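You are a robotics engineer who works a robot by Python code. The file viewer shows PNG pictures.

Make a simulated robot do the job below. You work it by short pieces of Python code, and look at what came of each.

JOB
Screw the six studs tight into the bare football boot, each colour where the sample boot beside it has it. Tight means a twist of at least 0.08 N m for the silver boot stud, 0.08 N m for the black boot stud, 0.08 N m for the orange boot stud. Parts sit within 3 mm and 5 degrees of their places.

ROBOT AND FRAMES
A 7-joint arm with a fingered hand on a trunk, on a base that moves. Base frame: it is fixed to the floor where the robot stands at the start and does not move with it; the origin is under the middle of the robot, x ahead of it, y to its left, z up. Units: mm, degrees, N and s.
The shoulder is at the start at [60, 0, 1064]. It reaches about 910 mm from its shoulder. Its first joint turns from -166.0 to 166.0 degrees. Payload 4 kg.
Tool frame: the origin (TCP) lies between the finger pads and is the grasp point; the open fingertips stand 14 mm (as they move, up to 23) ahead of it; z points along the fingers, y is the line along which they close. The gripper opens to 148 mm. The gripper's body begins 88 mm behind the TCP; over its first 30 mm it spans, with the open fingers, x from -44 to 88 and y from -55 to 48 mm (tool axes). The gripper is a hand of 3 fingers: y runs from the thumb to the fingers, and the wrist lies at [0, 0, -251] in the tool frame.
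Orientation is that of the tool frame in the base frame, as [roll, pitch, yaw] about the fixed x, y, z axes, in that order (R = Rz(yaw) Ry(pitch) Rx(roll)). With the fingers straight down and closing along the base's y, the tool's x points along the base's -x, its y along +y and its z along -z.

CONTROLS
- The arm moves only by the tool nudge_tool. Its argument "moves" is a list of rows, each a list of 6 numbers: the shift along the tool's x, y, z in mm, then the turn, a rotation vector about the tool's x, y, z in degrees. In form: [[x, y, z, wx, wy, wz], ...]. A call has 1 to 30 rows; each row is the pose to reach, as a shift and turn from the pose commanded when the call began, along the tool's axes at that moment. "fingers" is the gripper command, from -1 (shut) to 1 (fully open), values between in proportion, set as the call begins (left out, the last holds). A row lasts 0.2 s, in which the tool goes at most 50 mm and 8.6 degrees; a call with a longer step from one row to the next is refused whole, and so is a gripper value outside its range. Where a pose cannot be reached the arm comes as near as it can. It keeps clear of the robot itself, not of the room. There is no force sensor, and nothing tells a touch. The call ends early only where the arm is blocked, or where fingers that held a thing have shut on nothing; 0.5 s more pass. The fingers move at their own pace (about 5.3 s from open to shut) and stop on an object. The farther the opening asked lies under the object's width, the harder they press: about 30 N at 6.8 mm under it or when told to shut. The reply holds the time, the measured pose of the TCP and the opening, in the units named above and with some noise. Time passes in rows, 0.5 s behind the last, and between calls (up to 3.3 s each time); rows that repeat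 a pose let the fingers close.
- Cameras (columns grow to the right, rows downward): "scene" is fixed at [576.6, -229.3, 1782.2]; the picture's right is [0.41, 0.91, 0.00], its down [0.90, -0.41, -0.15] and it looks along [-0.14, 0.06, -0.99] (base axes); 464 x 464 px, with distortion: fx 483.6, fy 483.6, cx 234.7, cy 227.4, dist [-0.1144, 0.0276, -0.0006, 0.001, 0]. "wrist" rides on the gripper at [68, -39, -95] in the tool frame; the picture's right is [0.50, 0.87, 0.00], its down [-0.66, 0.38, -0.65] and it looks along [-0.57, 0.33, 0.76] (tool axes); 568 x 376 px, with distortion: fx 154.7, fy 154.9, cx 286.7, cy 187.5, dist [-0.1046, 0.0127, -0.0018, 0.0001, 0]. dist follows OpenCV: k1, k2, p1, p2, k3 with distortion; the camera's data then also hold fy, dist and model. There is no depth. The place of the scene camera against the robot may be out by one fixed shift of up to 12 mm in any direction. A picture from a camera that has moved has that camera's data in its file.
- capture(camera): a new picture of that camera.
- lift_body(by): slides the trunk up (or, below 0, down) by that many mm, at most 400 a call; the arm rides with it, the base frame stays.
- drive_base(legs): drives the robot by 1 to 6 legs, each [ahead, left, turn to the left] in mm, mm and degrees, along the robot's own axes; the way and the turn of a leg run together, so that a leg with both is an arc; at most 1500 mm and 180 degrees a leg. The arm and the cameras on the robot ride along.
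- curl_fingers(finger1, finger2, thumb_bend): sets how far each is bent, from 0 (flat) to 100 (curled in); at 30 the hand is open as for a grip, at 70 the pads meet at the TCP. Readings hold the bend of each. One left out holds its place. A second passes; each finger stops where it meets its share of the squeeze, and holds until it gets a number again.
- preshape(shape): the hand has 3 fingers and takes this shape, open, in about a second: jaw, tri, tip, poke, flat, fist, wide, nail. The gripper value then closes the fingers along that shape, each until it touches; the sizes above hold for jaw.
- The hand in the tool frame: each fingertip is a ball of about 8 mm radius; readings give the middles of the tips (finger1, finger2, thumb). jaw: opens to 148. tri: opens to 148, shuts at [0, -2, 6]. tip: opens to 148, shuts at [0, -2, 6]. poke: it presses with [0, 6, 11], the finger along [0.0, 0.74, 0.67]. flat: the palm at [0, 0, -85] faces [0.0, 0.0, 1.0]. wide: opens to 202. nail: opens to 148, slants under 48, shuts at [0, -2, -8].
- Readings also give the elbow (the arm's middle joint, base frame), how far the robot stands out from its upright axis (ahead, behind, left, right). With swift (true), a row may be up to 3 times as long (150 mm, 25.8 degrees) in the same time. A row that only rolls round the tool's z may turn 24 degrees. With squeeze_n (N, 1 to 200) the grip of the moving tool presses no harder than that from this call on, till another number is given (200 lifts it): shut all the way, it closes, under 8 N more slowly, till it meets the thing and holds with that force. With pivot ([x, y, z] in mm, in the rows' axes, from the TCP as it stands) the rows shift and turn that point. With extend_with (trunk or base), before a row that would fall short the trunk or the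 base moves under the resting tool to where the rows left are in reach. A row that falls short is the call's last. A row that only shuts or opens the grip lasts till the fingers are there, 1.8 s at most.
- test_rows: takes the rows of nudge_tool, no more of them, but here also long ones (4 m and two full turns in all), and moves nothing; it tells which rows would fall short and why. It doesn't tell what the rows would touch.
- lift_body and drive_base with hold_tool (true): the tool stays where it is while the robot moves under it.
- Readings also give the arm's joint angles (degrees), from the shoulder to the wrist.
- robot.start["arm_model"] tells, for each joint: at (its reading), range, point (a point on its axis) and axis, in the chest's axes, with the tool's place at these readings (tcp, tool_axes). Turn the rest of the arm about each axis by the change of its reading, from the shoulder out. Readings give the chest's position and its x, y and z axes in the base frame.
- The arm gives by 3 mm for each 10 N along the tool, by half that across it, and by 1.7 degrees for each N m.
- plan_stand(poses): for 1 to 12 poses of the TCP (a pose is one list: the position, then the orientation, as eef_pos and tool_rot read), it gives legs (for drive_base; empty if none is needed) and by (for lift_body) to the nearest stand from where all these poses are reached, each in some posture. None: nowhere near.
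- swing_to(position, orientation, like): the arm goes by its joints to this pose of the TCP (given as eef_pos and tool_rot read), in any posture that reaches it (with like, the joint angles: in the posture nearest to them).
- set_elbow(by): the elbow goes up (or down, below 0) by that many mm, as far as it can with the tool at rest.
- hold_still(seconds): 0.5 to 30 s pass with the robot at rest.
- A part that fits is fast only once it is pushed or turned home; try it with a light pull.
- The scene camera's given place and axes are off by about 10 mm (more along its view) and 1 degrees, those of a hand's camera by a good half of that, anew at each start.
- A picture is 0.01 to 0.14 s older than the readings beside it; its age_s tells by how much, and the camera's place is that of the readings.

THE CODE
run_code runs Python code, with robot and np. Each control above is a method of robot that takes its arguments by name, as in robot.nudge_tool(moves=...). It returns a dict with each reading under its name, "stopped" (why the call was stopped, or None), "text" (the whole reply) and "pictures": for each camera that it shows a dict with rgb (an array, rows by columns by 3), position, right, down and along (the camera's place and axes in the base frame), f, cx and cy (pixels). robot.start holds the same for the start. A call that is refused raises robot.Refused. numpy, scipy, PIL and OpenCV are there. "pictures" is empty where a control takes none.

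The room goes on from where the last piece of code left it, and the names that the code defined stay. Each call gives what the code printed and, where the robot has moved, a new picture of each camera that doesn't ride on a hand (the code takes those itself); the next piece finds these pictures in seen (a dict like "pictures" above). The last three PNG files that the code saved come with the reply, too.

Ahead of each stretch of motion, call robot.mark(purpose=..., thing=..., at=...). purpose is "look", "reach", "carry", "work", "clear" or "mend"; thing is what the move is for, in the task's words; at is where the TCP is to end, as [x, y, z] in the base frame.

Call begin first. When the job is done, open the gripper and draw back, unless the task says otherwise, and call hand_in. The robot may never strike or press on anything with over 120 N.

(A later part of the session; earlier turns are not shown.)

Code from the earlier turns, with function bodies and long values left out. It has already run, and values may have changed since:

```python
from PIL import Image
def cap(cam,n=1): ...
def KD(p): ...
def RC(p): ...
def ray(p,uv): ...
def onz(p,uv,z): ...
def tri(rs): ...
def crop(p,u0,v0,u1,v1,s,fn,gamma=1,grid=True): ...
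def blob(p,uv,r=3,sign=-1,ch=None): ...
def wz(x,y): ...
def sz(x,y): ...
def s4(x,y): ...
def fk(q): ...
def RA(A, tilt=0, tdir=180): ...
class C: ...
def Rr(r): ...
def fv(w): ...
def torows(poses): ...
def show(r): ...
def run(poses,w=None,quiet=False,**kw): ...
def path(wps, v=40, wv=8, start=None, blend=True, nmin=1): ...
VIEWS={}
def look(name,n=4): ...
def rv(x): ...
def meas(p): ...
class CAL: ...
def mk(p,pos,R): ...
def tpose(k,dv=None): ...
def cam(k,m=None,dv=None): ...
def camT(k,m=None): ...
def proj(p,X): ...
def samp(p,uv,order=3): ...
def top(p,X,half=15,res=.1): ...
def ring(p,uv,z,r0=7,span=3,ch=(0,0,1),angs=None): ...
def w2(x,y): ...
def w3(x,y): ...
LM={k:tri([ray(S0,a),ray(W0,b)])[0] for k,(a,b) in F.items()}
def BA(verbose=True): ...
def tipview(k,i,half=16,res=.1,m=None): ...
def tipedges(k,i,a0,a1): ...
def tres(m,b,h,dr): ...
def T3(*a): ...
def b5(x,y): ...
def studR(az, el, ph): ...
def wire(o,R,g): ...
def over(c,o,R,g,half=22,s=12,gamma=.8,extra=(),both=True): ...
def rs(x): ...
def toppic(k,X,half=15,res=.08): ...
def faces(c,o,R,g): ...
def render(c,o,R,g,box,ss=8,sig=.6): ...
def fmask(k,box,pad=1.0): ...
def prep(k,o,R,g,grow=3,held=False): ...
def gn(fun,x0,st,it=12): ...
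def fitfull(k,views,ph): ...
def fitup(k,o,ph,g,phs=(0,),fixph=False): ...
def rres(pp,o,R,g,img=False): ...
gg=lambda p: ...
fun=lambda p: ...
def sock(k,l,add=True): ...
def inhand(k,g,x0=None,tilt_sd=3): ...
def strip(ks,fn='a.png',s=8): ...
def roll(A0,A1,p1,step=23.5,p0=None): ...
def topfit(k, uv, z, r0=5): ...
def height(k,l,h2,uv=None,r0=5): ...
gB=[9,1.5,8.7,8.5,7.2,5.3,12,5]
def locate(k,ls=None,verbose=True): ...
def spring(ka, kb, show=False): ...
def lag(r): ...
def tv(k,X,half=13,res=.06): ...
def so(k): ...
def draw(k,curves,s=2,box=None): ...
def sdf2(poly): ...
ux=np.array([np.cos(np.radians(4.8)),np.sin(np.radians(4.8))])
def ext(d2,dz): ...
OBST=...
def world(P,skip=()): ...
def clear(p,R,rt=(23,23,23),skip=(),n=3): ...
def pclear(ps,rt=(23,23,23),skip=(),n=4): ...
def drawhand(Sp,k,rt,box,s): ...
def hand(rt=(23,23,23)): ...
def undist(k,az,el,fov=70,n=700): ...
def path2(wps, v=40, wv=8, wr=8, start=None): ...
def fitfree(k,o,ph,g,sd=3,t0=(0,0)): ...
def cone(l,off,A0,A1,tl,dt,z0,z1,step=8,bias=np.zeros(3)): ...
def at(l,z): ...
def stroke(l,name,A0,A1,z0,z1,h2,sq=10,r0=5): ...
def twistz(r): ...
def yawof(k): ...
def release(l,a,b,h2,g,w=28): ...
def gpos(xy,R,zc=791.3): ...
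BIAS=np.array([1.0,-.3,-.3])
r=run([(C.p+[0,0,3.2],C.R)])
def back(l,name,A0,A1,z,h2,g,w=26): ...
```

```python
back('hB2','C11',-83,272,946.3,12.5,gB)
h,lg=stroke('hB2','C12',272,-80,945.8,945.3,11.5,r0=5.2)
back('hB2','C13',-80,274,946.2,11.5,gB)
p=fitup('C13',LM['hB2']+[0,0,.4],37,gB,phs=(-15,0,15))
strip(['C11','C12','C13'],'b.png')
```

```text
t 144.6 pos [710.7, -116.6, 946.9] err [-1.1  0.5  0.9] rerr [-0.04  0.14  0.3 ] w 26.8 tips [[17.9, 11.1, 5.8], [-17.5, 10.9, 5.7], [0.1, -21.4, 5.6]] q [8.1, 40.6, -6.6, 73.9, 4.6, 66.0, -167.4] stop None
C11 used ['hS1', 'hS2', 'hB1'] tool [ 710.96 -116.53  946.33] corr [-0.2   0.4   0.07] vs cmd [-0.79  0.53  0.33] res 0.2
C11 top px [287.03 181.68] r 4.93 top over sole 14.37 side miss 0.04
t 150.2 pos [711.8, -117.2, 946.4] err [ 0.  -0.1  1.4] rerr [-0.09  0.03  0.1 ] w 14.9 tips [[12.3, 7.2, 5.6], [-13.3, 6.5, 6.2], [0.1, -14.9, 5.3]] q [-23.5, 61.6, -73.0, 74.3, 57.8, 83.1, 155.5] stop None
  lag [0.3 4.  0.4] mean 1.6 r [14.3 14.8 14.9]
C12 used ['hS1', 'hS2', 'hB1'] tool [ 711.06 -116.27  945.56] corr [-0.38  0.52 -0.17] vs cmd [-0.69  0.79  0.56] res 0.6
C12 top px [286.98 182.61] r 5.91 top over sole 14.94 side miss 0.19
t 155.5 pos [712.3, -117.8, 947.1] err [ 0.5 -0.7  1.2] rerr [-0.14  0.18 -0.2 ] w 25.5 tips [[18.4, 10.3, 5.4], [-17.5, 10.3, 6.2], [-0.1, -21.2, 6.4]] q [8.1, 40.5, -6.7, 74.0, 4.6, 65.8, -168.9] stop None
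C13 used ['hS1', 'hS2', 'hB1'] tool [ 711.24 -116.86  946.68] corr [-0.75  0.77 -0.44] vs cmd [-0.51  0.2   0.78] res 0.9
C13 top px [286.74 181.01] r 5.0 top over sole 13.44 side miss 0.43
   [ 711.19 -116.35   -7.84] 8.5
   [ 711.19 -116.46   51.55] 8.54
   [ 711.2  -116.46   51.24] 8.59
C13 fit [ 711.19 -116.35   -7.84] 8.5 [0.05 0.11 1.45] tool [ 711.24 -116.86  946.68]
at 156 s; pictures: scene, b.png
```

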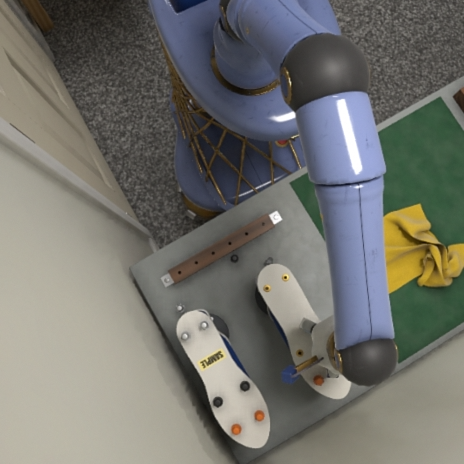

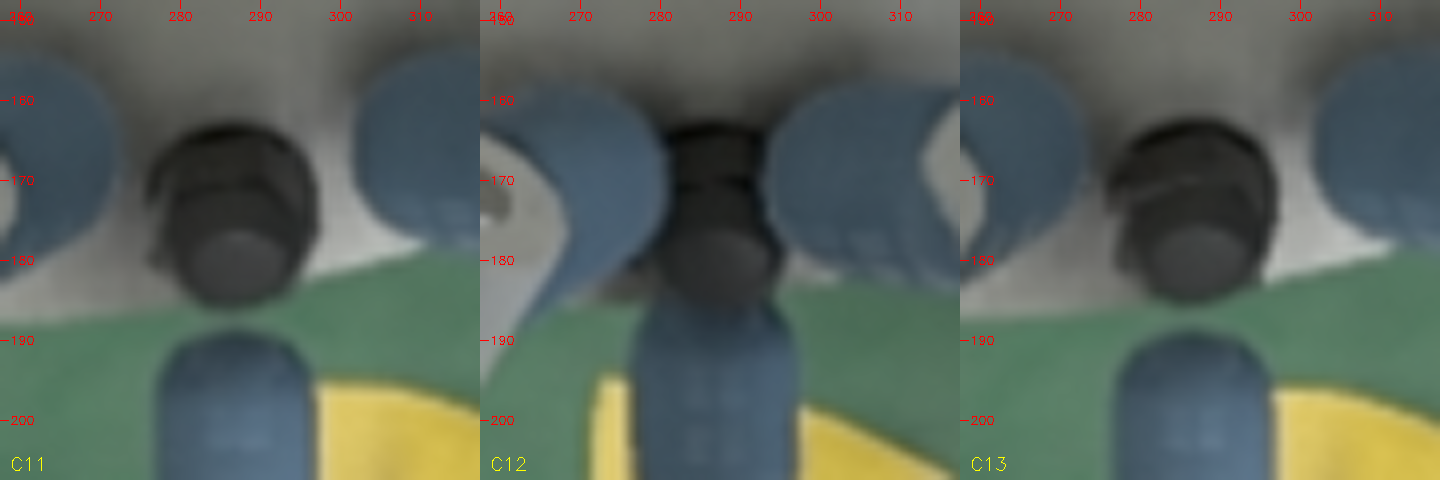

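```python
def tighten(l,A,first=140,zg=944.9,press=4.3,Amin=-88,sq=20,name='T'):
    P=at(l,zg);run([(P,C.R)]*3,w=0,squeeze_n=sq,quiet=True)
    P=at(l,zg-press);r=run([(P,RA(A-6))]+roll(A-6,A-first,P,p0=P,step=21));A-=first;lg=lag(r);n=0
    while lg>-22 and A>Amin+10 and n<2:
        dA=min(60 if lg>-4 else 45 if lg>-15 else 30,A-Amin);n+=lg<-10
        r=run(roll(A,A-dA,C.p,step=20));A-=dA;lg=lag(r)
        if r['eef_pos'][2]>zg+3.5: print('rode up');break
    look(name);locate(name);print('A',A);return A
A=tighten('hB2',274,name='C14')
strip(['C13','C14'],'b.png',s=10)
```

```text
t 158.7 pos [709.2, -111.0, 942.4] err [-2.6  6.1  2.1] rerr [0.19 0.05 0.5 ] w 12.5 tips [[7.9, -2.4, 1.5], [5.3, 8.9, -1.4], [-0.6, -10.4, 4.1]] q [-9.1, 44.9, -35.7, 74.7, 26.4, 68.8, -42.7] stop None
  lag [-46.9 -90.8  -3.3] mean -47.0 r [ 8.3 10.4 10.4]
C14 used ['hS1', 'hS2', 'hB1'] tool [ 708.04 -111.41  943.77] corr [-0.97 -0.06  0.78] vs cmd [-3.71  5.64  3.47] res 1.2
A 134
at 159 s; pictures: scene, b.png
```

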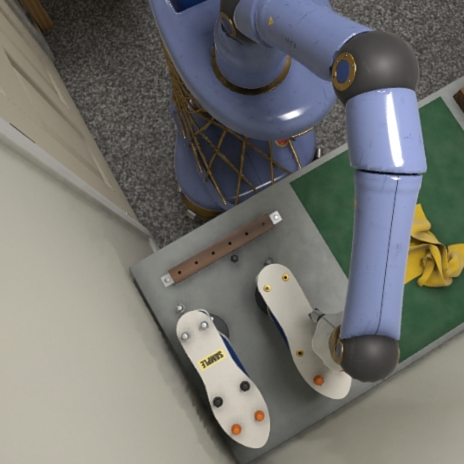

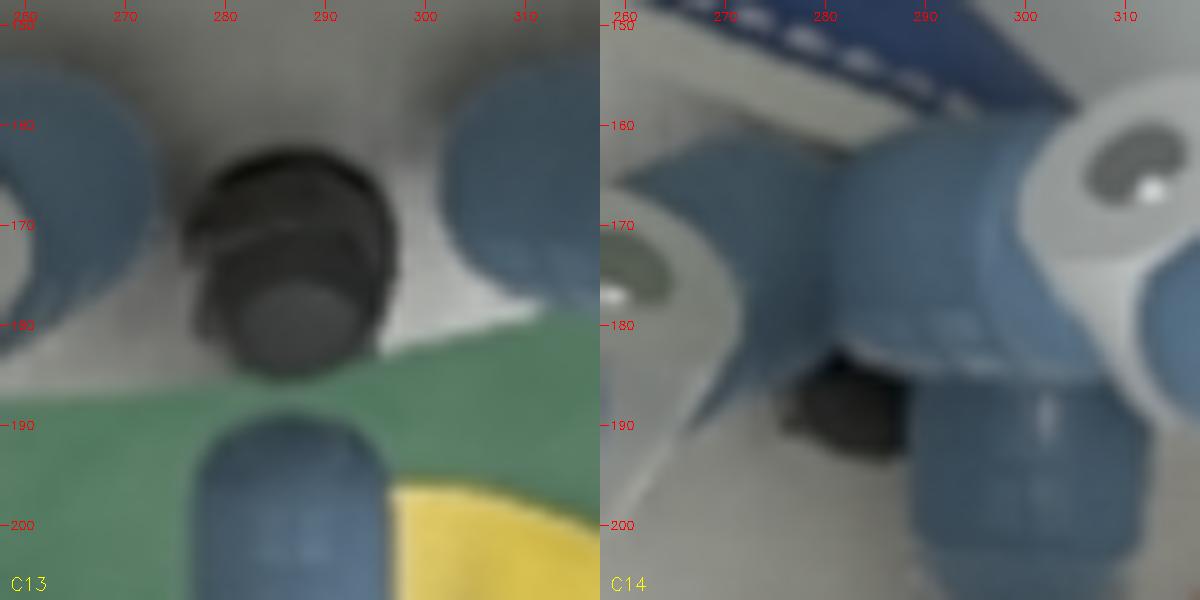

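```python
P=at('hB2',947)
r=run([(P,C.R)]*7,w=28);lag(r)
look('C15',6);locate('C15');h=height('C15','hB2',11,r0=5.2);p=fitup('C15',LM['hB2']+[0,0,.3],0,gB,phs=(0,20,40));print(yawof('C14'),yawof('C15'))
Image.fromarray(over(cam('C15'),np.r_[p[:2],LM['hB2'][2]+.3],studR(0,90,p[2]),gB,24,12)).save('a.png')
```

```text
t 160.2 pos [712.0, -117.3, 947.1] err [ 0.2 -0.2  0.4] rerr [-0.   0.   0.2] w 28.7 tips [[19.2, 11.0, 6.3], [-21.8, 12.0, 6.2], [0.6, -22.0, 5.5]] q [-8.7, 44.8, -35.9, 74.2, 26.3, 69.1, -42.6] stop None
  lag [-0.2  1.2  1.6] mean 0.8 r [22.1 24.9 22. ]
C15 used ['hS1', 'hS2', 'hB1'] tool [ 710.4  -117.15  947.42] corr [-1.26 -0.12  0.01] vs cmd [-1.35 -0.09  0.72] res 1.2
C15 top px [287.57 179.81] r 5.17 top over sole 12.96 side miss 0.17
   [ 711.21 -116.99  -10.26] 6.09
   [ 711.21 -116.99   49.82] 6.09
   [ 711.23 -117.     49.92] 6.09
C15 fit [ 711.23 -117.     49.92] 6.09 [0.09 0.08 2.21] tool [ 710.4  -117.15  947.42]
0.5135560227430046 0.16764896364466306
at 160 s; pictures: scene, a.png
```

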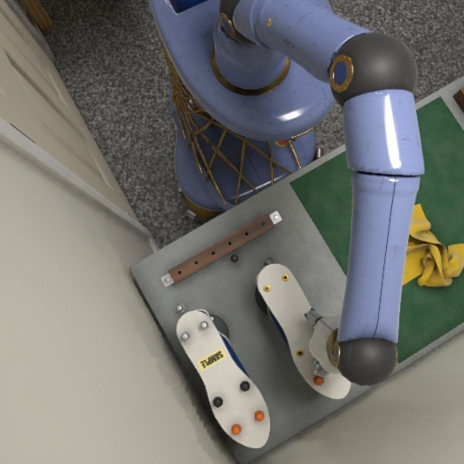

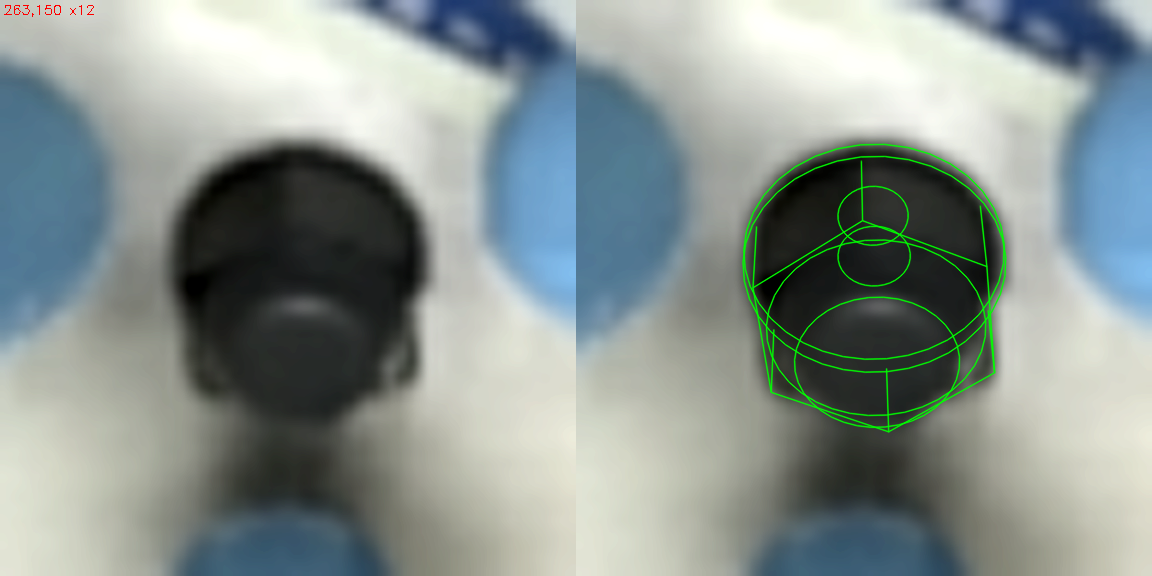

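```python
P=at('hB2',945.4)
run([(C.p,RA(117)),(P,RA(112))],quiet=True)
r=run([(C.p,C.R)],w=0,squeeze_n=20);lag(r);look('C16');A=112
P=P-[0,0,3.5]
r=run([(P,RA(106))]+roll(106,82,P,p0=P,step=13));A=82;lg=lag(r);look('C17')
if lg>-20:
    r=run(roll(A,A-25,P,step=13));A-=25;lg=lag(r)
look('C18');print([round(yawof(k),2) for k in('C16','C17','C18')])
strip(['C16','C17','C18'],'b.png')
```

```text
t 162.7 pos [712.2, -116.2, 945.1] err [0.4 0.9 0. ] rerr [-0.1   0.01  0.  ] w 14.3 tips [[11.1, 6.8, 4.2], [-11.6, 7.4, 5.0], [0.2, -12.8, 4.7]] q [-10.8, 46.0, -39.7, 74.3, 29.3, 69.8, -22.2] stop None
  lag [ 1.5 -2.5  0.9] mean -0.0 r [13.  13.8 12.8]
t 163.8 pos [709.6, -118.1, 944.2] err [-2.2 -1.   2.6] rerr [-0.06 -0.08  0.1 ] w 14.2 tips [[14.7, 1.5, 5.3], [-8.2, 9.9, 3.6], [0.2, -12.8, 4.7]] q [-14.0, 48.3, -46.5, 74.5, 34.8, 71.4, 4.4] stop None
  lag [-24.2 -20.4   0.9] mean -14.5 r [14.8 12.9 12.8]
t 164.8 pos [710.5, -116.9, 943.5] err [-1.3  0.2  1.9] rerr [-0.  -0.   0.4] w 14.6 tips [[12.5, 2.2, 5.6], [-9.2, 11.3, 4.4], [0.2, -12.8, 4.7]] q [-16.6, 50.6, -52.1, 74.2, 39.6, 73.5, 26.9] stop None
  lag [-20.  -20.8   0.9] mean -13.3 r [12.7 14.6 12.8]
[np.float64(-0.02), np.float64(0.13), np.float64(0.35)]
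at 165 s; pictures: scene, b.png
```

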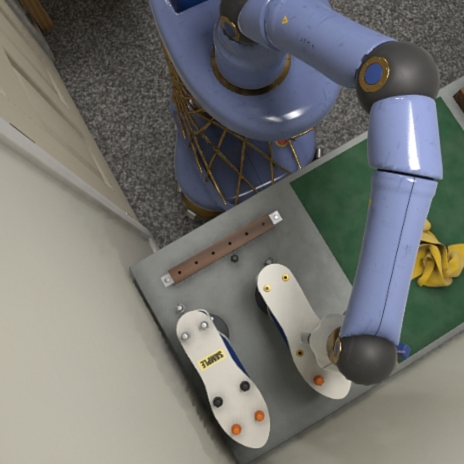

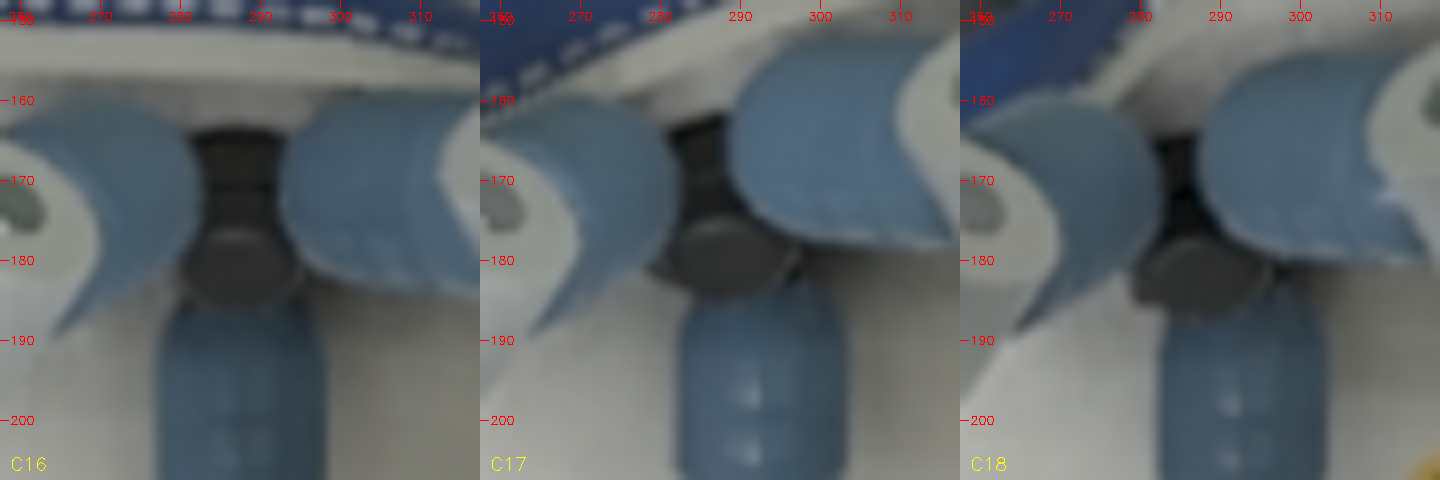

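```python
P=at('hB2',946)
r=run([(P,RA(A-4))]+roll(A-4,A-40,P,p0=P,step=18));A-=40;lg=lag(r);look('C19');print(yawof('C19'))
strip(['C18','C19'],'b.png',s=11)
```

```text
t 166.6 pos [709.4, -114.7, 953.1] err [-2.4  2.4  7.4] rerr [-0.05 -0.19 -0.4 ] w 1.5 tips [[-2.6, 2.1, -0.1], [-11.8, -0.4, 6.8], [-0.1, -10.0, 7.1]] q [-19.4, 52.6, -58.6, 74.4, 44.3, 76.3, 65.0] stop stopped in row 3: the held thing left the tool; the commanded pose is now the measured one
time_s: 166.6
eef_pos: [709.4, -114.7, 953.1]
tool_rot: [180.0, -0.2, -13.4]
grip_width: 1.5
shape: jaw
bend: [75.0, 68.0, 69.0]
fingertips: [[-2.6, 2.1, -0.1], [-11.8, -0.4, 6.8], [-0.1, -10.0, 7.1]]
joint angles: [-19.4, 52.6, -58.6, 74.4, 44.3, 76.3, 65.0]
elbow: [444.4, 65.1, 1252.8]
joints allow a turn about the tool's z of: [120.0, -290.0]
trunk travel left (down, up): [-499.0, 91.0]
robot x, y, heading: [107.9, 0.2, -0.1]
stands out: [704.0, 315.0, 312.0, 261.0]
chest position: [107.9, 1.0, 1063.5]
chest axes: [[1.0, 0.0002, 0.0004], [-0.0002, 1.0, -0.0005], [-0.0004, 0.0005, 1.0]]
stopped in row 3: the held thing left the tool; the commanded pose is now the measured one
Traceback (most recent call last):
  File "code70", line 3, in <module>
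    r=run([(P,RA(A-4))]+roll(A-4,A-40,P,p0=P,step=18));A-=40;lg=lag(r);look('C19');print(yawof('C19'))
  File "code7", line 27, in run
    print(r['text']);raise RuntimeError('stopped')
                     ^^^^^^^^^^^^^^^^^^^^^^^^^^^^^
RuntimeError: stopped
at 167 s; pictures: scene
```

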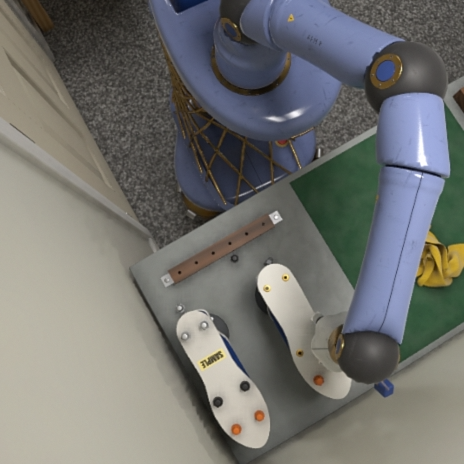

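```python
look('C19');t,R=meas(VIEWS['C19']);C.p=t.copy();C.R=R
robot.mark(purpose='mend',thing='black boot stud',at=[711,-117,954])
A=17;P=at('hB2',955)
r=run([(P,RA(A))]*8,w=28);lag(r)
look('C20',6);locate('C20');h=height('C20','hB2',11,r0=5.2);p=fitup('C20',LM['hB2']+[0,0,.3],0,gB,phs=(0,20,40))
Image.fromarray(over(cam('C20'),np.r_[p[:2],LM['hB2'][2]+.3],studR(0,90,p[2]),gB,24,12)).save('a.png')
crop(VIEWS['C20'],0,0,568,376,2,'w.png')
```

```text
t 168.8 pos [711.9, -119.1, 953.0] err [ 0.1 -2.  -1.7] rerr [ 0.08 -0.12  0.2 ] w 26.9 tips [[20.5, 11.0, 5.9], [-19.3, 10.2, 5.7], [-0.6, -21.3, 6.0]] q [-18.6, 52.9, -58.2, 73.4, 44.2, 76.6, 64.6] stop None
  lag [-1.8  2.1 -1.6] mean -0.4 r [23.3 21.8 21.3]
C20 used [] tool [ 712.38 -119.19  952.96] corr [0. 0. 0.] vs cmd [ 0.63 -2.13 -1.74] res 0
C20 top px [284.43 176.51] r 5.01 top over sole 13.07 side miss 1.1
   [ 711.12 -118.31  -22.22] 5.82
   [ 711.12 -118.3    37.77] 5.82
   [ 711.11 -118.3    37.81] 5.84
C20 fit [ 711.12 -118.31  -22.22] 5.82 [0.08 0.06 1.01] tool [ 712.38 -119.19  952.96]
at 169 s; pictures: scene, a.png, w.png
```

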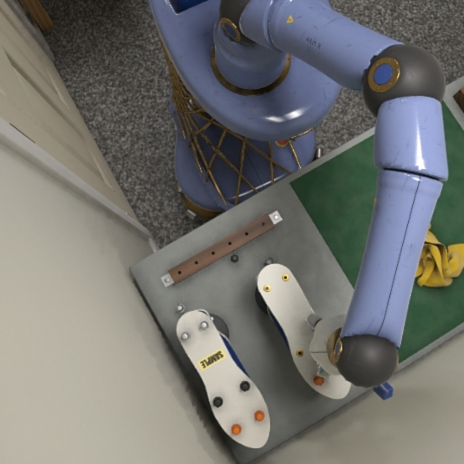

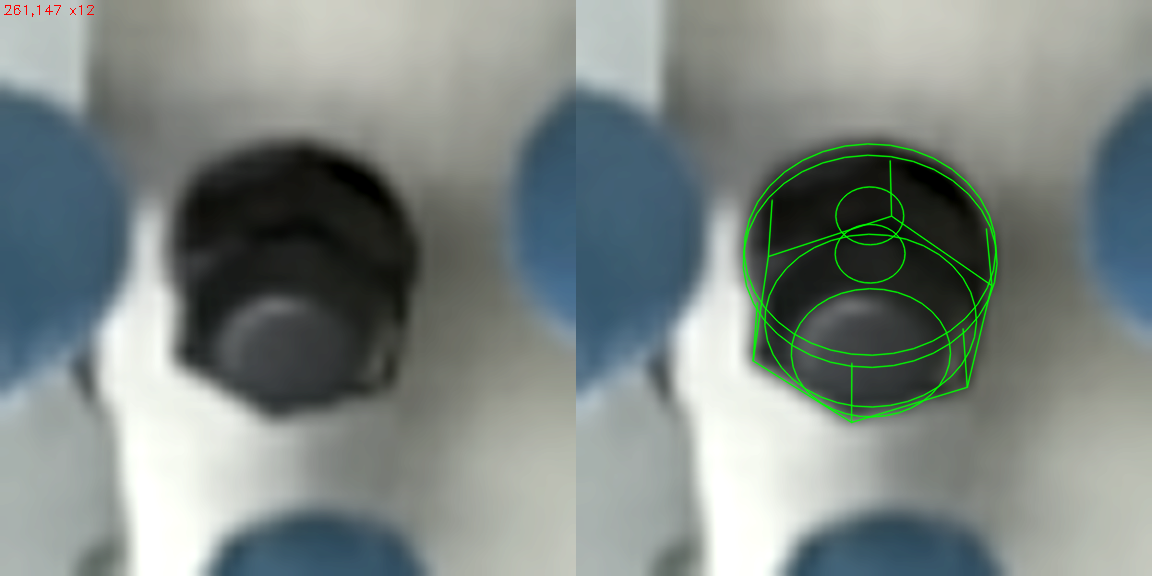

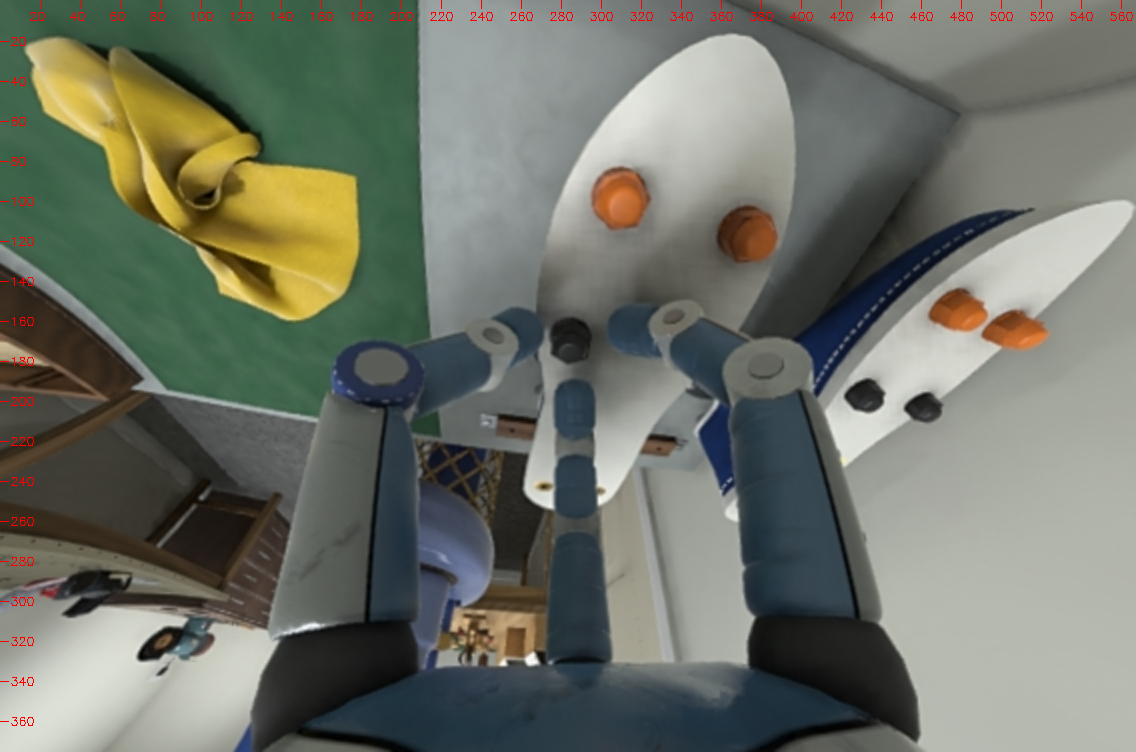

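```python
C.p=C.p+[1.1,-1.1,-2.2]
robot.mark(purpose='work',thing='black boot stud',at=[711,-117,945])
P=at('hB2',945.4)
run([((C.p+P)/2,RA(25)),(P,RA(32)),(P,RA(40))],quiet=True)
r=run([(C.p,C.R)],w=0,squeeze_n=24);lag(r);look('C21')
P=P-[0,0,3.8]
r=run([(P,RA(34))]+roll(34,-8,P,p0=P,step=14));A=-8;lg=lag(r);look('C22',8)
r=run([(C.p+[0,0,2.5],C.R)]*7,w=28);lag(r);look('C23',8)
print([round(yawof(k),2) for k in('C21','C22','C23')])
spring('C22','C23')
p=fitup('C23',LM['hB2']+[0,0,.3],0,gB,phs=(0,20,40))
strip(['C21','C22','C23'],'b.png');crop(VIEWS['C23'],0,0,568,376,2,'w.png')
```

```text
t 171.3 pos [710.0, -116.5, 944.8] err [-1.8  0.6 -0.3] rerr [-0.2  -0.03  0.  ] w 13.8 tips [[11.2, 7.5, 5.2], [-10.8, 6.2, 4.7], [-0.4, -13.4, 5.6]] q [-17.0, 51.0, -53.2, 74.3, 40.3, 73.8, 43.6] stop None
  lag [ 3.8  0.1 -1.7] mean 0.7 r [13.5 12.5 13.4]
t 172.6 pos [710.4, -115.9, 943.9] err [-1.4  1.2  2.6] rerr [-0.   0.   0.5] w 13.6 tips [[14.1, 0.5, 3.7], [-4.4, 11.3, 3.1], [0.2, -13.4, 5.0]] q [-20.3, 55.2, -61.9, 74.2, 48.0, 77.6, 87.4] stop None
  lag [-28.  -38.7   0.9] mean -21.9 r [14.1 12.1 13.4]
t 174.5 pos [710.4, -118.2, 944.0] err [-1.4 -1.1  0.2] rerr [0.  0.  0.1] w 26.2 tips [[17.0, 10.8, 5.3], [-16.7, 9.9, 4.6], [0.1, -20.2, 6.0]] q [-20.3, 55.2, -62.0, 74.2, 47.9, 77.5, 87.6] stop None
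  lag [ 2.4 -0.7  0.3] mean 0.7 r [20.1 19.4 20.2]
[np.float64(0.05), np.float64(0.47), np.float64(0.2)]
spring C22 C23 n 74 rot [-0.152  0.02   0.304] shift [ 0.85  1.   -0.19] sd 0.014 twist Nm 0.179
   [ 711.77 -117.81  -20.31] 7.61
   [ 711.74 -117.82   39.75] 7.57
   [ 711.65 -117.81   39.97] 7.57
C23 fit [ 711.65 -117.81   39.97] 7.57 [0.13 0.07 1.44] tool [ 710.54 -118.29  943.86]
at 174 s; pictures: scene, b.png, w.png
```

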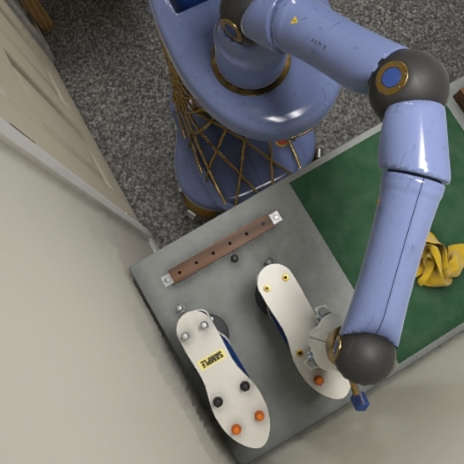

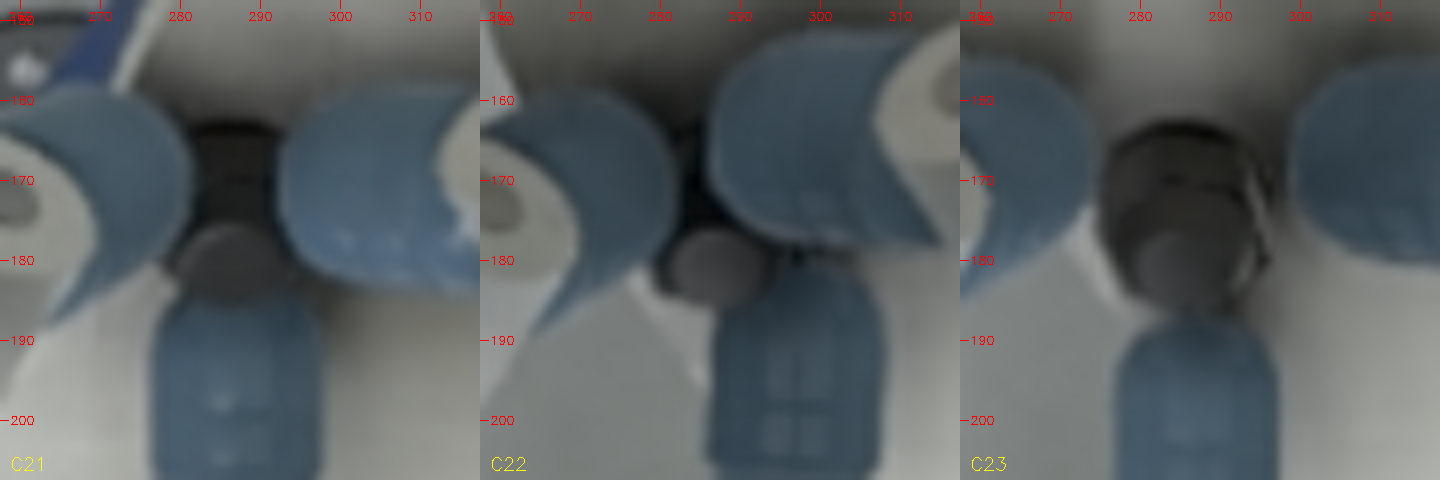

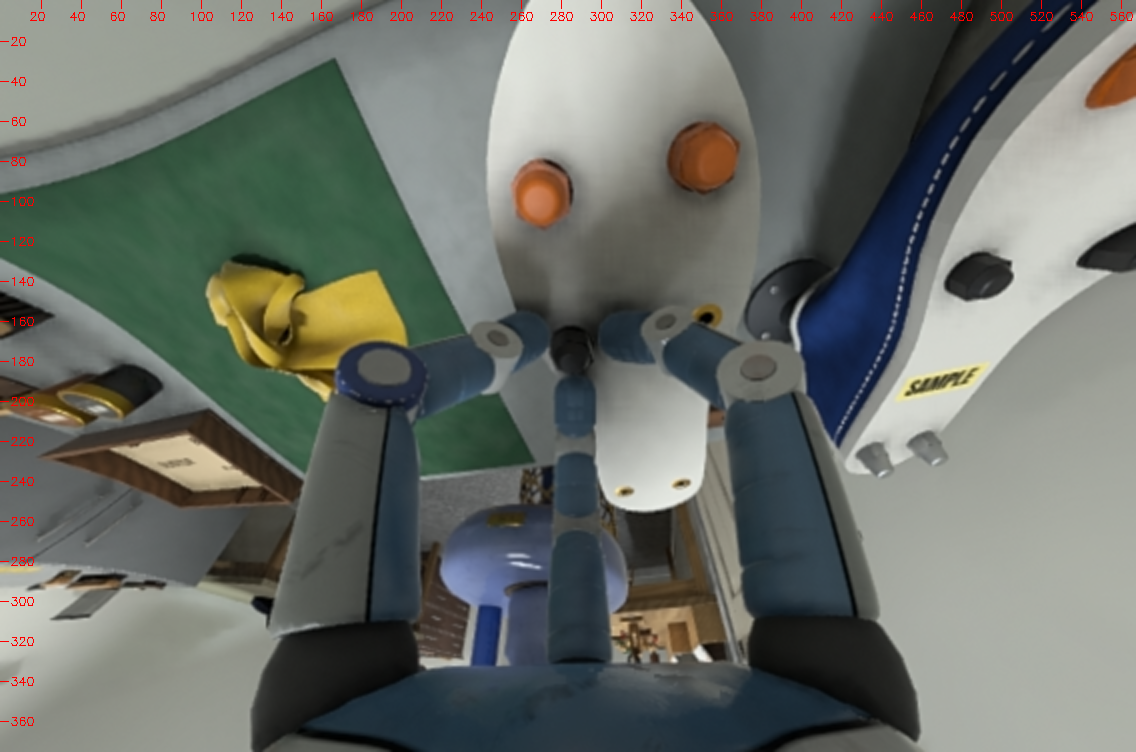

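```python
OBST['hB2']=(*LM['hB2'][:2],930,942.5)
for v in('B1','B2','C1','C2'): p=fitup(v,[506.1,-197.5,784.4],38,gB)
for v,uvs in[('B1',[(330,26),(380,36.5),(440,53)]),('C1',[(100,79.5),(140,39)])]:
    print([((onz(cam(v),u,791.3)[:2]-[506.1,-197.5])@ux).round(1) for u in uvs])
for A in(173,177,181,185,297,301,305):
    for tl,td in[(0,0),(3,270),(3,230)]:
        R=RA(A,tl,td);print(A,tl,td,clear(gpos([506.1+3.5,-197.2],R,795.3),R,(21.5,)*3,skip=('table',),n=4),clear(gpos([506.1,-197.5],R,795.3),R,(16,)*3,skip=('table','b1'),n=1))
```

```text
B1 fit [ 506.45 -196.88   37.4 ] 7.8 [0.02 0.03 0.69] tool [ 582.32 -227.53  823.83]
B2 fit [ 506.15 -197.33   36.56] 7.97 [0.02 0.02 0.56] tool [ 586.15 -225.18  799.55]
C1 fit [ 507.38 -195.88   38.56] 6.75 [0.04 0.1  1.07] tool [602.33 -72.98 821.91]
C2 fit [ 506.57 -198.54   38.53] 7.25 [0.04 0.1  0.9 ] tool [601.77 -73.56 799.87]
[np.float64(-14.7), np.float64(-15.4), np.float64(-16.4)]
[np.float64(-11.3), np.float64(-10.4)]
173 0 0 [(-3.6, 'rack'), (1.6, 'b1'), (11.2, 'boot'), (31.3, 'bootdisc')] [(-3.5, 'rack')]
173 3 270 [(-4.1, 'rack'), (1.6, 'b1'), (13.4, 'boot'), (31.6, 'bootdisc')] [(-3.9, 'rack')]
173 3 230 [(-4.2, 'rack'), (1.5, 'b1'), (13.6, 'boot'), (32.6, 'bootdisc')] [(-3.9, 'rack')]
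177 0 0 [(-2.7, 'rack'), (1.8, 'b1'), (7.8, 'boot'), (29.8, 'bootdisc')] [(-2.8, 'rack')]
177 3 270 [(-3.1, 'rack'), (1.8, 'b1'), (9.9, 'boot'), (30.1, 'bootdisc')] [(-3.2, 'rack')]
177 3 230 [(-3.2, 'rack'), (1.8, 'b1'), (10.3, 'boot'), (31.2, 'bootdisc')] [(-3.2, 'rack')]
181 0 0 [(-1.6, 'rack'), (2.0, 'b1'), (4.7, 'boot'), (28.5, 'bootdisc')] [(-2.0, 'rack')]
181 3 270 [(-2.0, 'rack'), (2.0, 'b1'), (6.7, 'boot'), (28.9, 'bootdisc')] [(-2.3, 'rack')]
181 3 230 [(-2.0, 'rack'), (2.0, 'b1'), (7.1, 'boot'), (29.9, 'bootdisc')] [(-2.3, 'rack')]
185 0 0 [(-0.6, 'rack'), (1.6, 'boot'), (2.2, 'b1'), (27.3, 'bootdisc')] [(-1.3, 'rack')]
185 3 270 [(-0.8, 'rack'), (2.2, 'b1'), (3.7, 'boot'), (27.8, 'bootdisc')] [(-1.5, 'rack')]
185 3 230 [(-0.8, 'rack'), (2.2, 'b1'), (4.1, 'boot'), (28.8, 'bootdisc')] [(-1.5, 'rack')]
297 0 0 [(-1.8, 'rack'), (1.7, 'b1'), (7.8, 'boot'), (18.6, 'sample')] [(-1.9, 'rack')]
297 3 270 [(-2.3, 'rack'), (1.7, 'b1'), (10.0, 'boot'), (15.5, 'sample')] [(-2.5, 'rack')]
297 3 230 [(-2.5, 'rack'), (1.7, 'b1'), (10.2, 'boot'), (19.0, 'sample')] [(-2.6, 'rack')]
301 0 0 [(-0.6, 'rack'), (1.5, 'b1'), (4.5, 'boot'), (17.0, 'sample')] [(-1.1, 'rack')]
301 3 270 [(-1.4, 'rack'), (1.5, 'b1'), (6.6, 'boot'), (13.6, 'sample')] [(-1.8, 'rack')]
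301 3 230 [(-1.5, 'rack'), (1.5, 'b1'), (7.0, 'boot'), (17.0, 'sample')] [(-1.9, 'rack')]
305 0 0 [(0.4, 'rack'), (1.2, 'b1'), (1.4, 'boot'), (16.3, 'sample')] [(-0.3, 'rack')]
305 3 270 [(-0.2, 'rack'), (1.2, 'b1'), (3.5, 'boot'), (12.5, 'sample')] [(-0.9, 'rack')]
305 3 230 [(-0.3, 'rack'), (1.2, 'b1'), (3.8, 'boot'), (15.8, 'sample')] [(-1.0, 'rack')]
at 174 s; pictures: none, as the robot has not moved
```

```python
print('model check',clear(*tpose('W7'),(22.5,)*3,skip=('table',),n=1))
Rg=RA(-57);Pg=gpos([506.2,-197.3],Rg,795);pre=Pg+[-1,0,22]+BIAS
P0=C.p+[0,0,20]
ps=[(C.p+[0,0,8],C.R),(P0,C.R)]+path2([([670,-135,980],-15,0,0),([520,-195,965],-50,0,0),([492,-200,925],-57,0,0),([495,-199,850],-57,0,0),(pre,-57,0,0)],v=40,start=(P0,-8,0,0))
print(len(ps),pclear(ps[1:],(22,)*3,skip=('table','hB2'),n=6),pclear(ps,(22,)*3,skip=('table','hB2'),n=1),robot.test_rows(moves=torows(ps))['text'])
print([clear(*x,(22,)*3,skip=('table',),n=1) for x in ps[-8:]])
robot.mark(purpose='reach',thing='black boot stud',at=Pg.round().tolist())
r=run(ps,w=28)
look('D1');locate('D1',['r1','r2','r3','r4','r5','r6']);p=fitup('D1',[506.2,-197.3,784.4],38,gB)
crop(VIEWS['D1'],0,0,568,376,2,'w.png')
Image.fromarray(over(cam('D1'),np.r_[p[:2],784.4],studR(0,90,p[2]),gB,36,9)).save('a.png')
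```

```text
model check [(-3.1, 'rack')]
13 [(0.6, 'boot', 0), (13.9, 'b1', 11), (16.1, 'rack', 11), (17.0, 'sample', 11), (25.1, 'hO2', 0), (27.1, 'hO1', 0)] [(2.1, 'boot', 0)] every row is in reach
fingertips at the last pose, as now bent (base frame): [[497.0, -217.0, 818.0], [495.0, -183.0, 818.0], [526.0, -199.0, 818.0]]
[[(27.1, 'boot')], [(23.9, 'boot')], [(22.8, 'boot')], [(29.1, 'boot')], [(22.5, 'boot')], [(11.1, 'boot')], [(9.1, 'boot')], [(5.0, 'boot')]]
t 177.6 pos [504.7, -199.3, 822.3] err [-1.9 -1.1 -0.4] rerr [-0.2  -0.01  0.1 ] w 27.9 tips [[18.9, 11.1, 5.5], [-20.5, 11.6, 5.8], [-0.6, -22.3, 6.4]] q [-20.3, 53.4, -65.2, 120.5, 64.7, 53.5, 93.7] stop None
D1 used ['r1', 'r2', 'r3', 'r4'] tool [ 505.49 -197.97  822.09] corr [ 0.55  1.14 -0.02] vs cmd [-1.14  0.21 -0.61] res 0.9
D1 fit [ 505.81 -197.28   38.81] 4.55 [0.08 0.08 1.54] tool [ 505.49 -197.97  822.09]
at 178 s; pictures: scene, w.png, a.png
```

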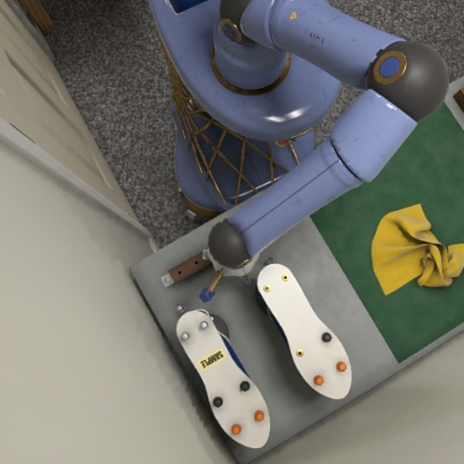

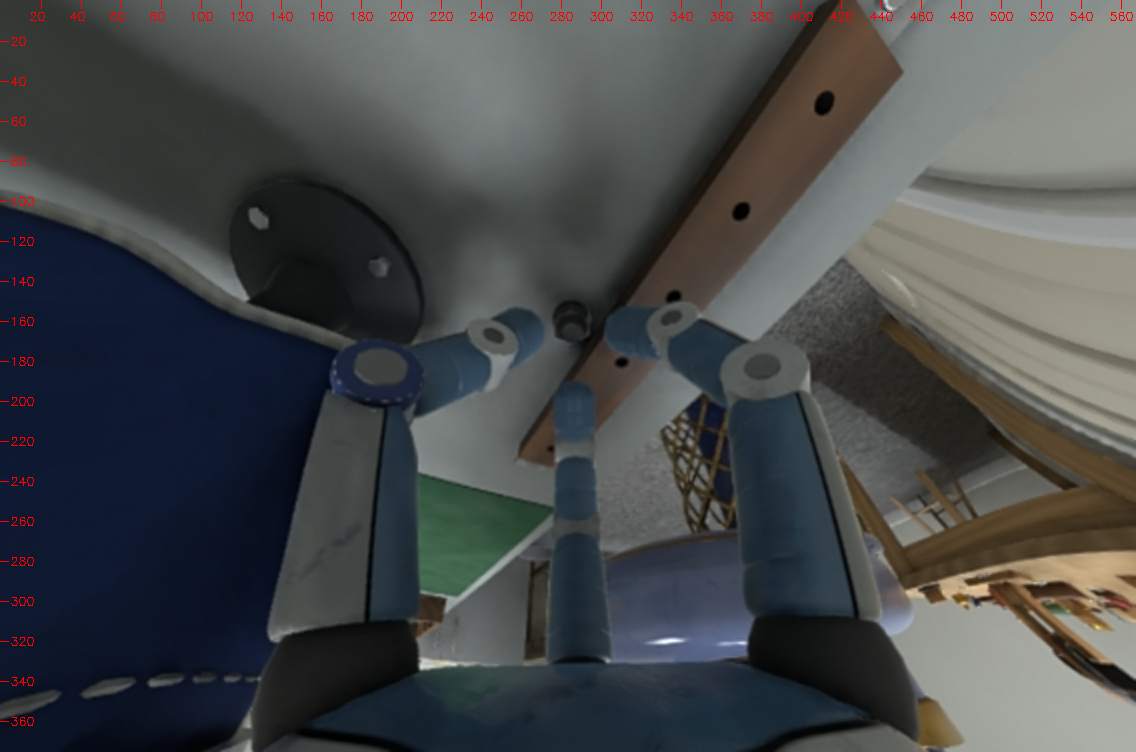

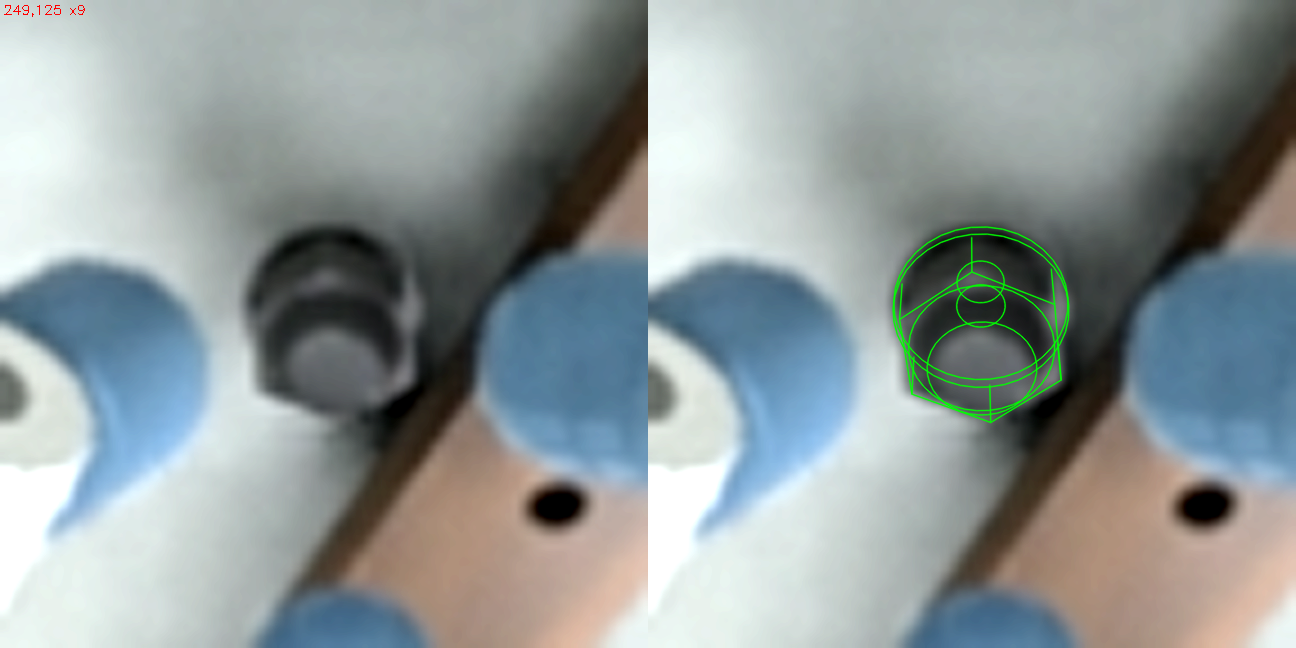

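```python
print([((onz(cam('D1'),u,791.3)[:2]-p[:2])@ux).round(1) for u in[(249+560/9-.5,125+232/9-.5),(249+420/9-.5,125+435/9-.5)]])
t,R=tpose('D1');b=C.p-t;Rg=RA(-56)
tgt=gpos(p[:2]+3*ux,Rg,795);print(clear(tgt,Rg,(22,)*3,skip=('table',)))
r=run(path([(tgt+b+[0,0,9],Rg),(tgt+b,Rg)],v=11));lag(r)
look('D2');locate('D2',['r1','r2','r3','r4','r5','r6']);p=fitup('D2',np.r_[p[:2],784.4],38,gB)
t,R=tpose('D2');d=gpos(p[:2],R,794.8)-t;print(d)
Image.fromarray(over(cam('D2'),np.r_[p[:2],784.4],studR(0,90,p[2]),gB,36,9)).save('a.png')
```

```text
[np.float64(-13.3), np.float64(-13.4)]
[(-0.8, 'rack'), (2.3, 'b1'), (2.3, 'boot')]
t 178.3 pos [509.6, -198.4, 802.0] err [-0.8 -0.6  0.4] rerr [-0.3  -0.02 -0.  ] w 27.9 tips [[18.9, 11.1, 5.5], [-20.5, 11.6, 5.8], [-0.6, -22.3, 6.4]] q [-18.5, 55.2, -62.0, 119.8, 67.2, 51.7, 91.6] stop None
  lag [ 0.4  0.5 -1.5] mean -0.2 r [21.9 23.6 22.3]
D2 used ['r1', 'r2', 'r4'] tool [ 509.52 -198.24  801.48] corr [ 0.24  0.6  -0.45] vs cmd [-0.86 -0.43 -0.13] res 0.9
D2 fit [ 505.5  -197.2    45.09] 4.53 [0.08 0.09 1.07] tool [ 509.52 -198.24  801.48]
[-3.57968504  0.49444443 -0.67964266]
at 178 s; pictures: scene, a.png
```

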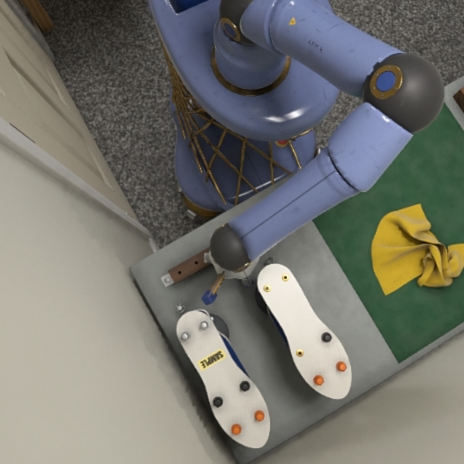

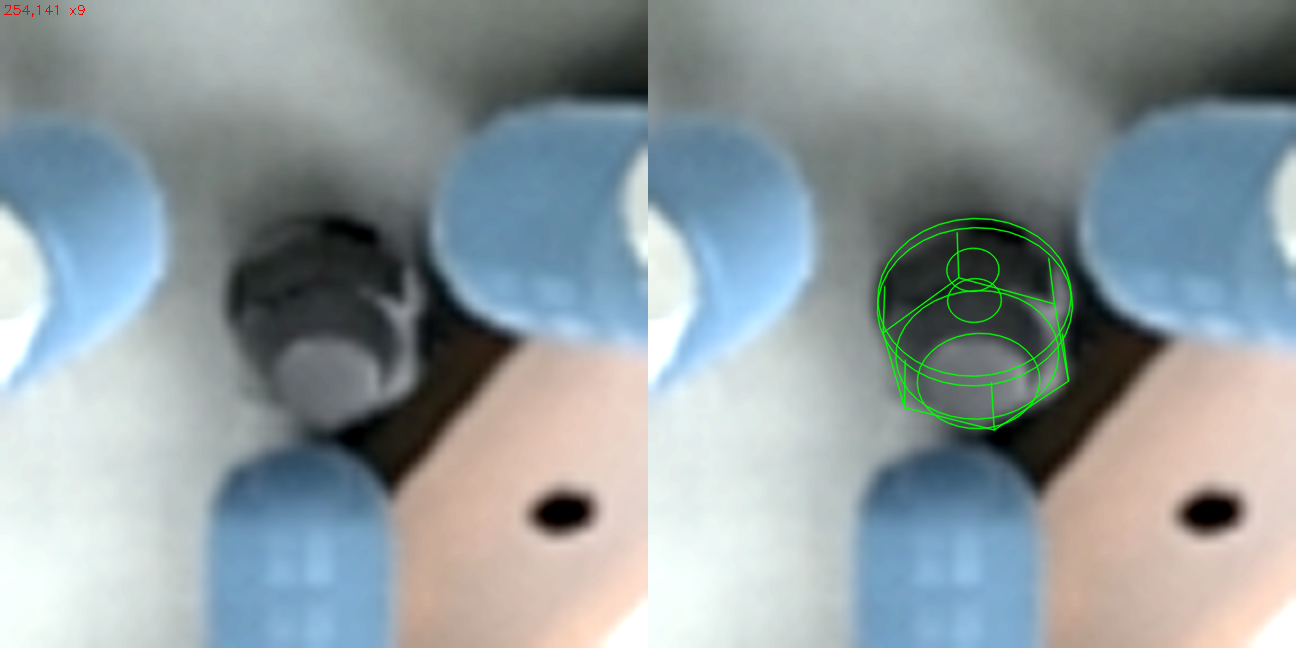

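```python
print([((onz(cam('D2'),u,791.3)[:2]-p[:2])@ux).round(1) for u in[(254+520/9-.5,141+343/9-.5),(254+393/9-.5,141+495/9-.5)]])
d=np.array([-3.3,.4,-.8])
r=run([(C.p+d*.55,C.R),(C.p+d,C.R),(C.p+d,C.R),(C.p+d,C.R),(C.p+d,C.R)],w=0,squeeze_n=6);lag(r)
look('D3');locate('D3',['r1','r2','r3','r4','r5','r6']);p3=fitup('D3',np.r_[p[:2],784.4],38,gB,phs=(-15,0,15))
Image.fromarray(over(cam('D3'),np.r_[p3[:2],784.4],studR(0,90,p3[2]),gB,26,12)).save('a.png')
```

```text
[np.float64(-14.9), np.float64(-14.8)]
t 179.5 pos [505.8, -199.6, 800.9] err [-1.3 -2.2  0.1] rerr [-0.29 -0.12  0.  ] w 14.6 tips [[11.8, 5.7, 4.4], [-14.4, 8.0, 6.0], [0.2, -13.8, 5.3]] q [-18.3, 55.1, -61.8, 120.3, 67.6, 51.3, 90.9] stop None
  lag [-4.2  0.9  0.8] mean -0.8 r [13.1 16.5 13.8]
D3 used ['r1', 'r2', 'r3', 'r4'] tool [ 506.31 -198.27  800.26] corr [ 0.59  0.92 -0.1 ] vs cmd [-0.77 -0.86 -0.55] res 1.2
   [ 504.49 -197.03   45.41] 2.66
   [ 504.49 -197.04   45.38] 2.67
   [ 504.51 -197.02   44.96] 2.67
D3 fit [ 504.49 -197.03   45.41] 2.66 [0.14 0.14 3.66] tool [ 506.31 -198.27  800.26]
at 180 s; pictures: scene, a.png
```

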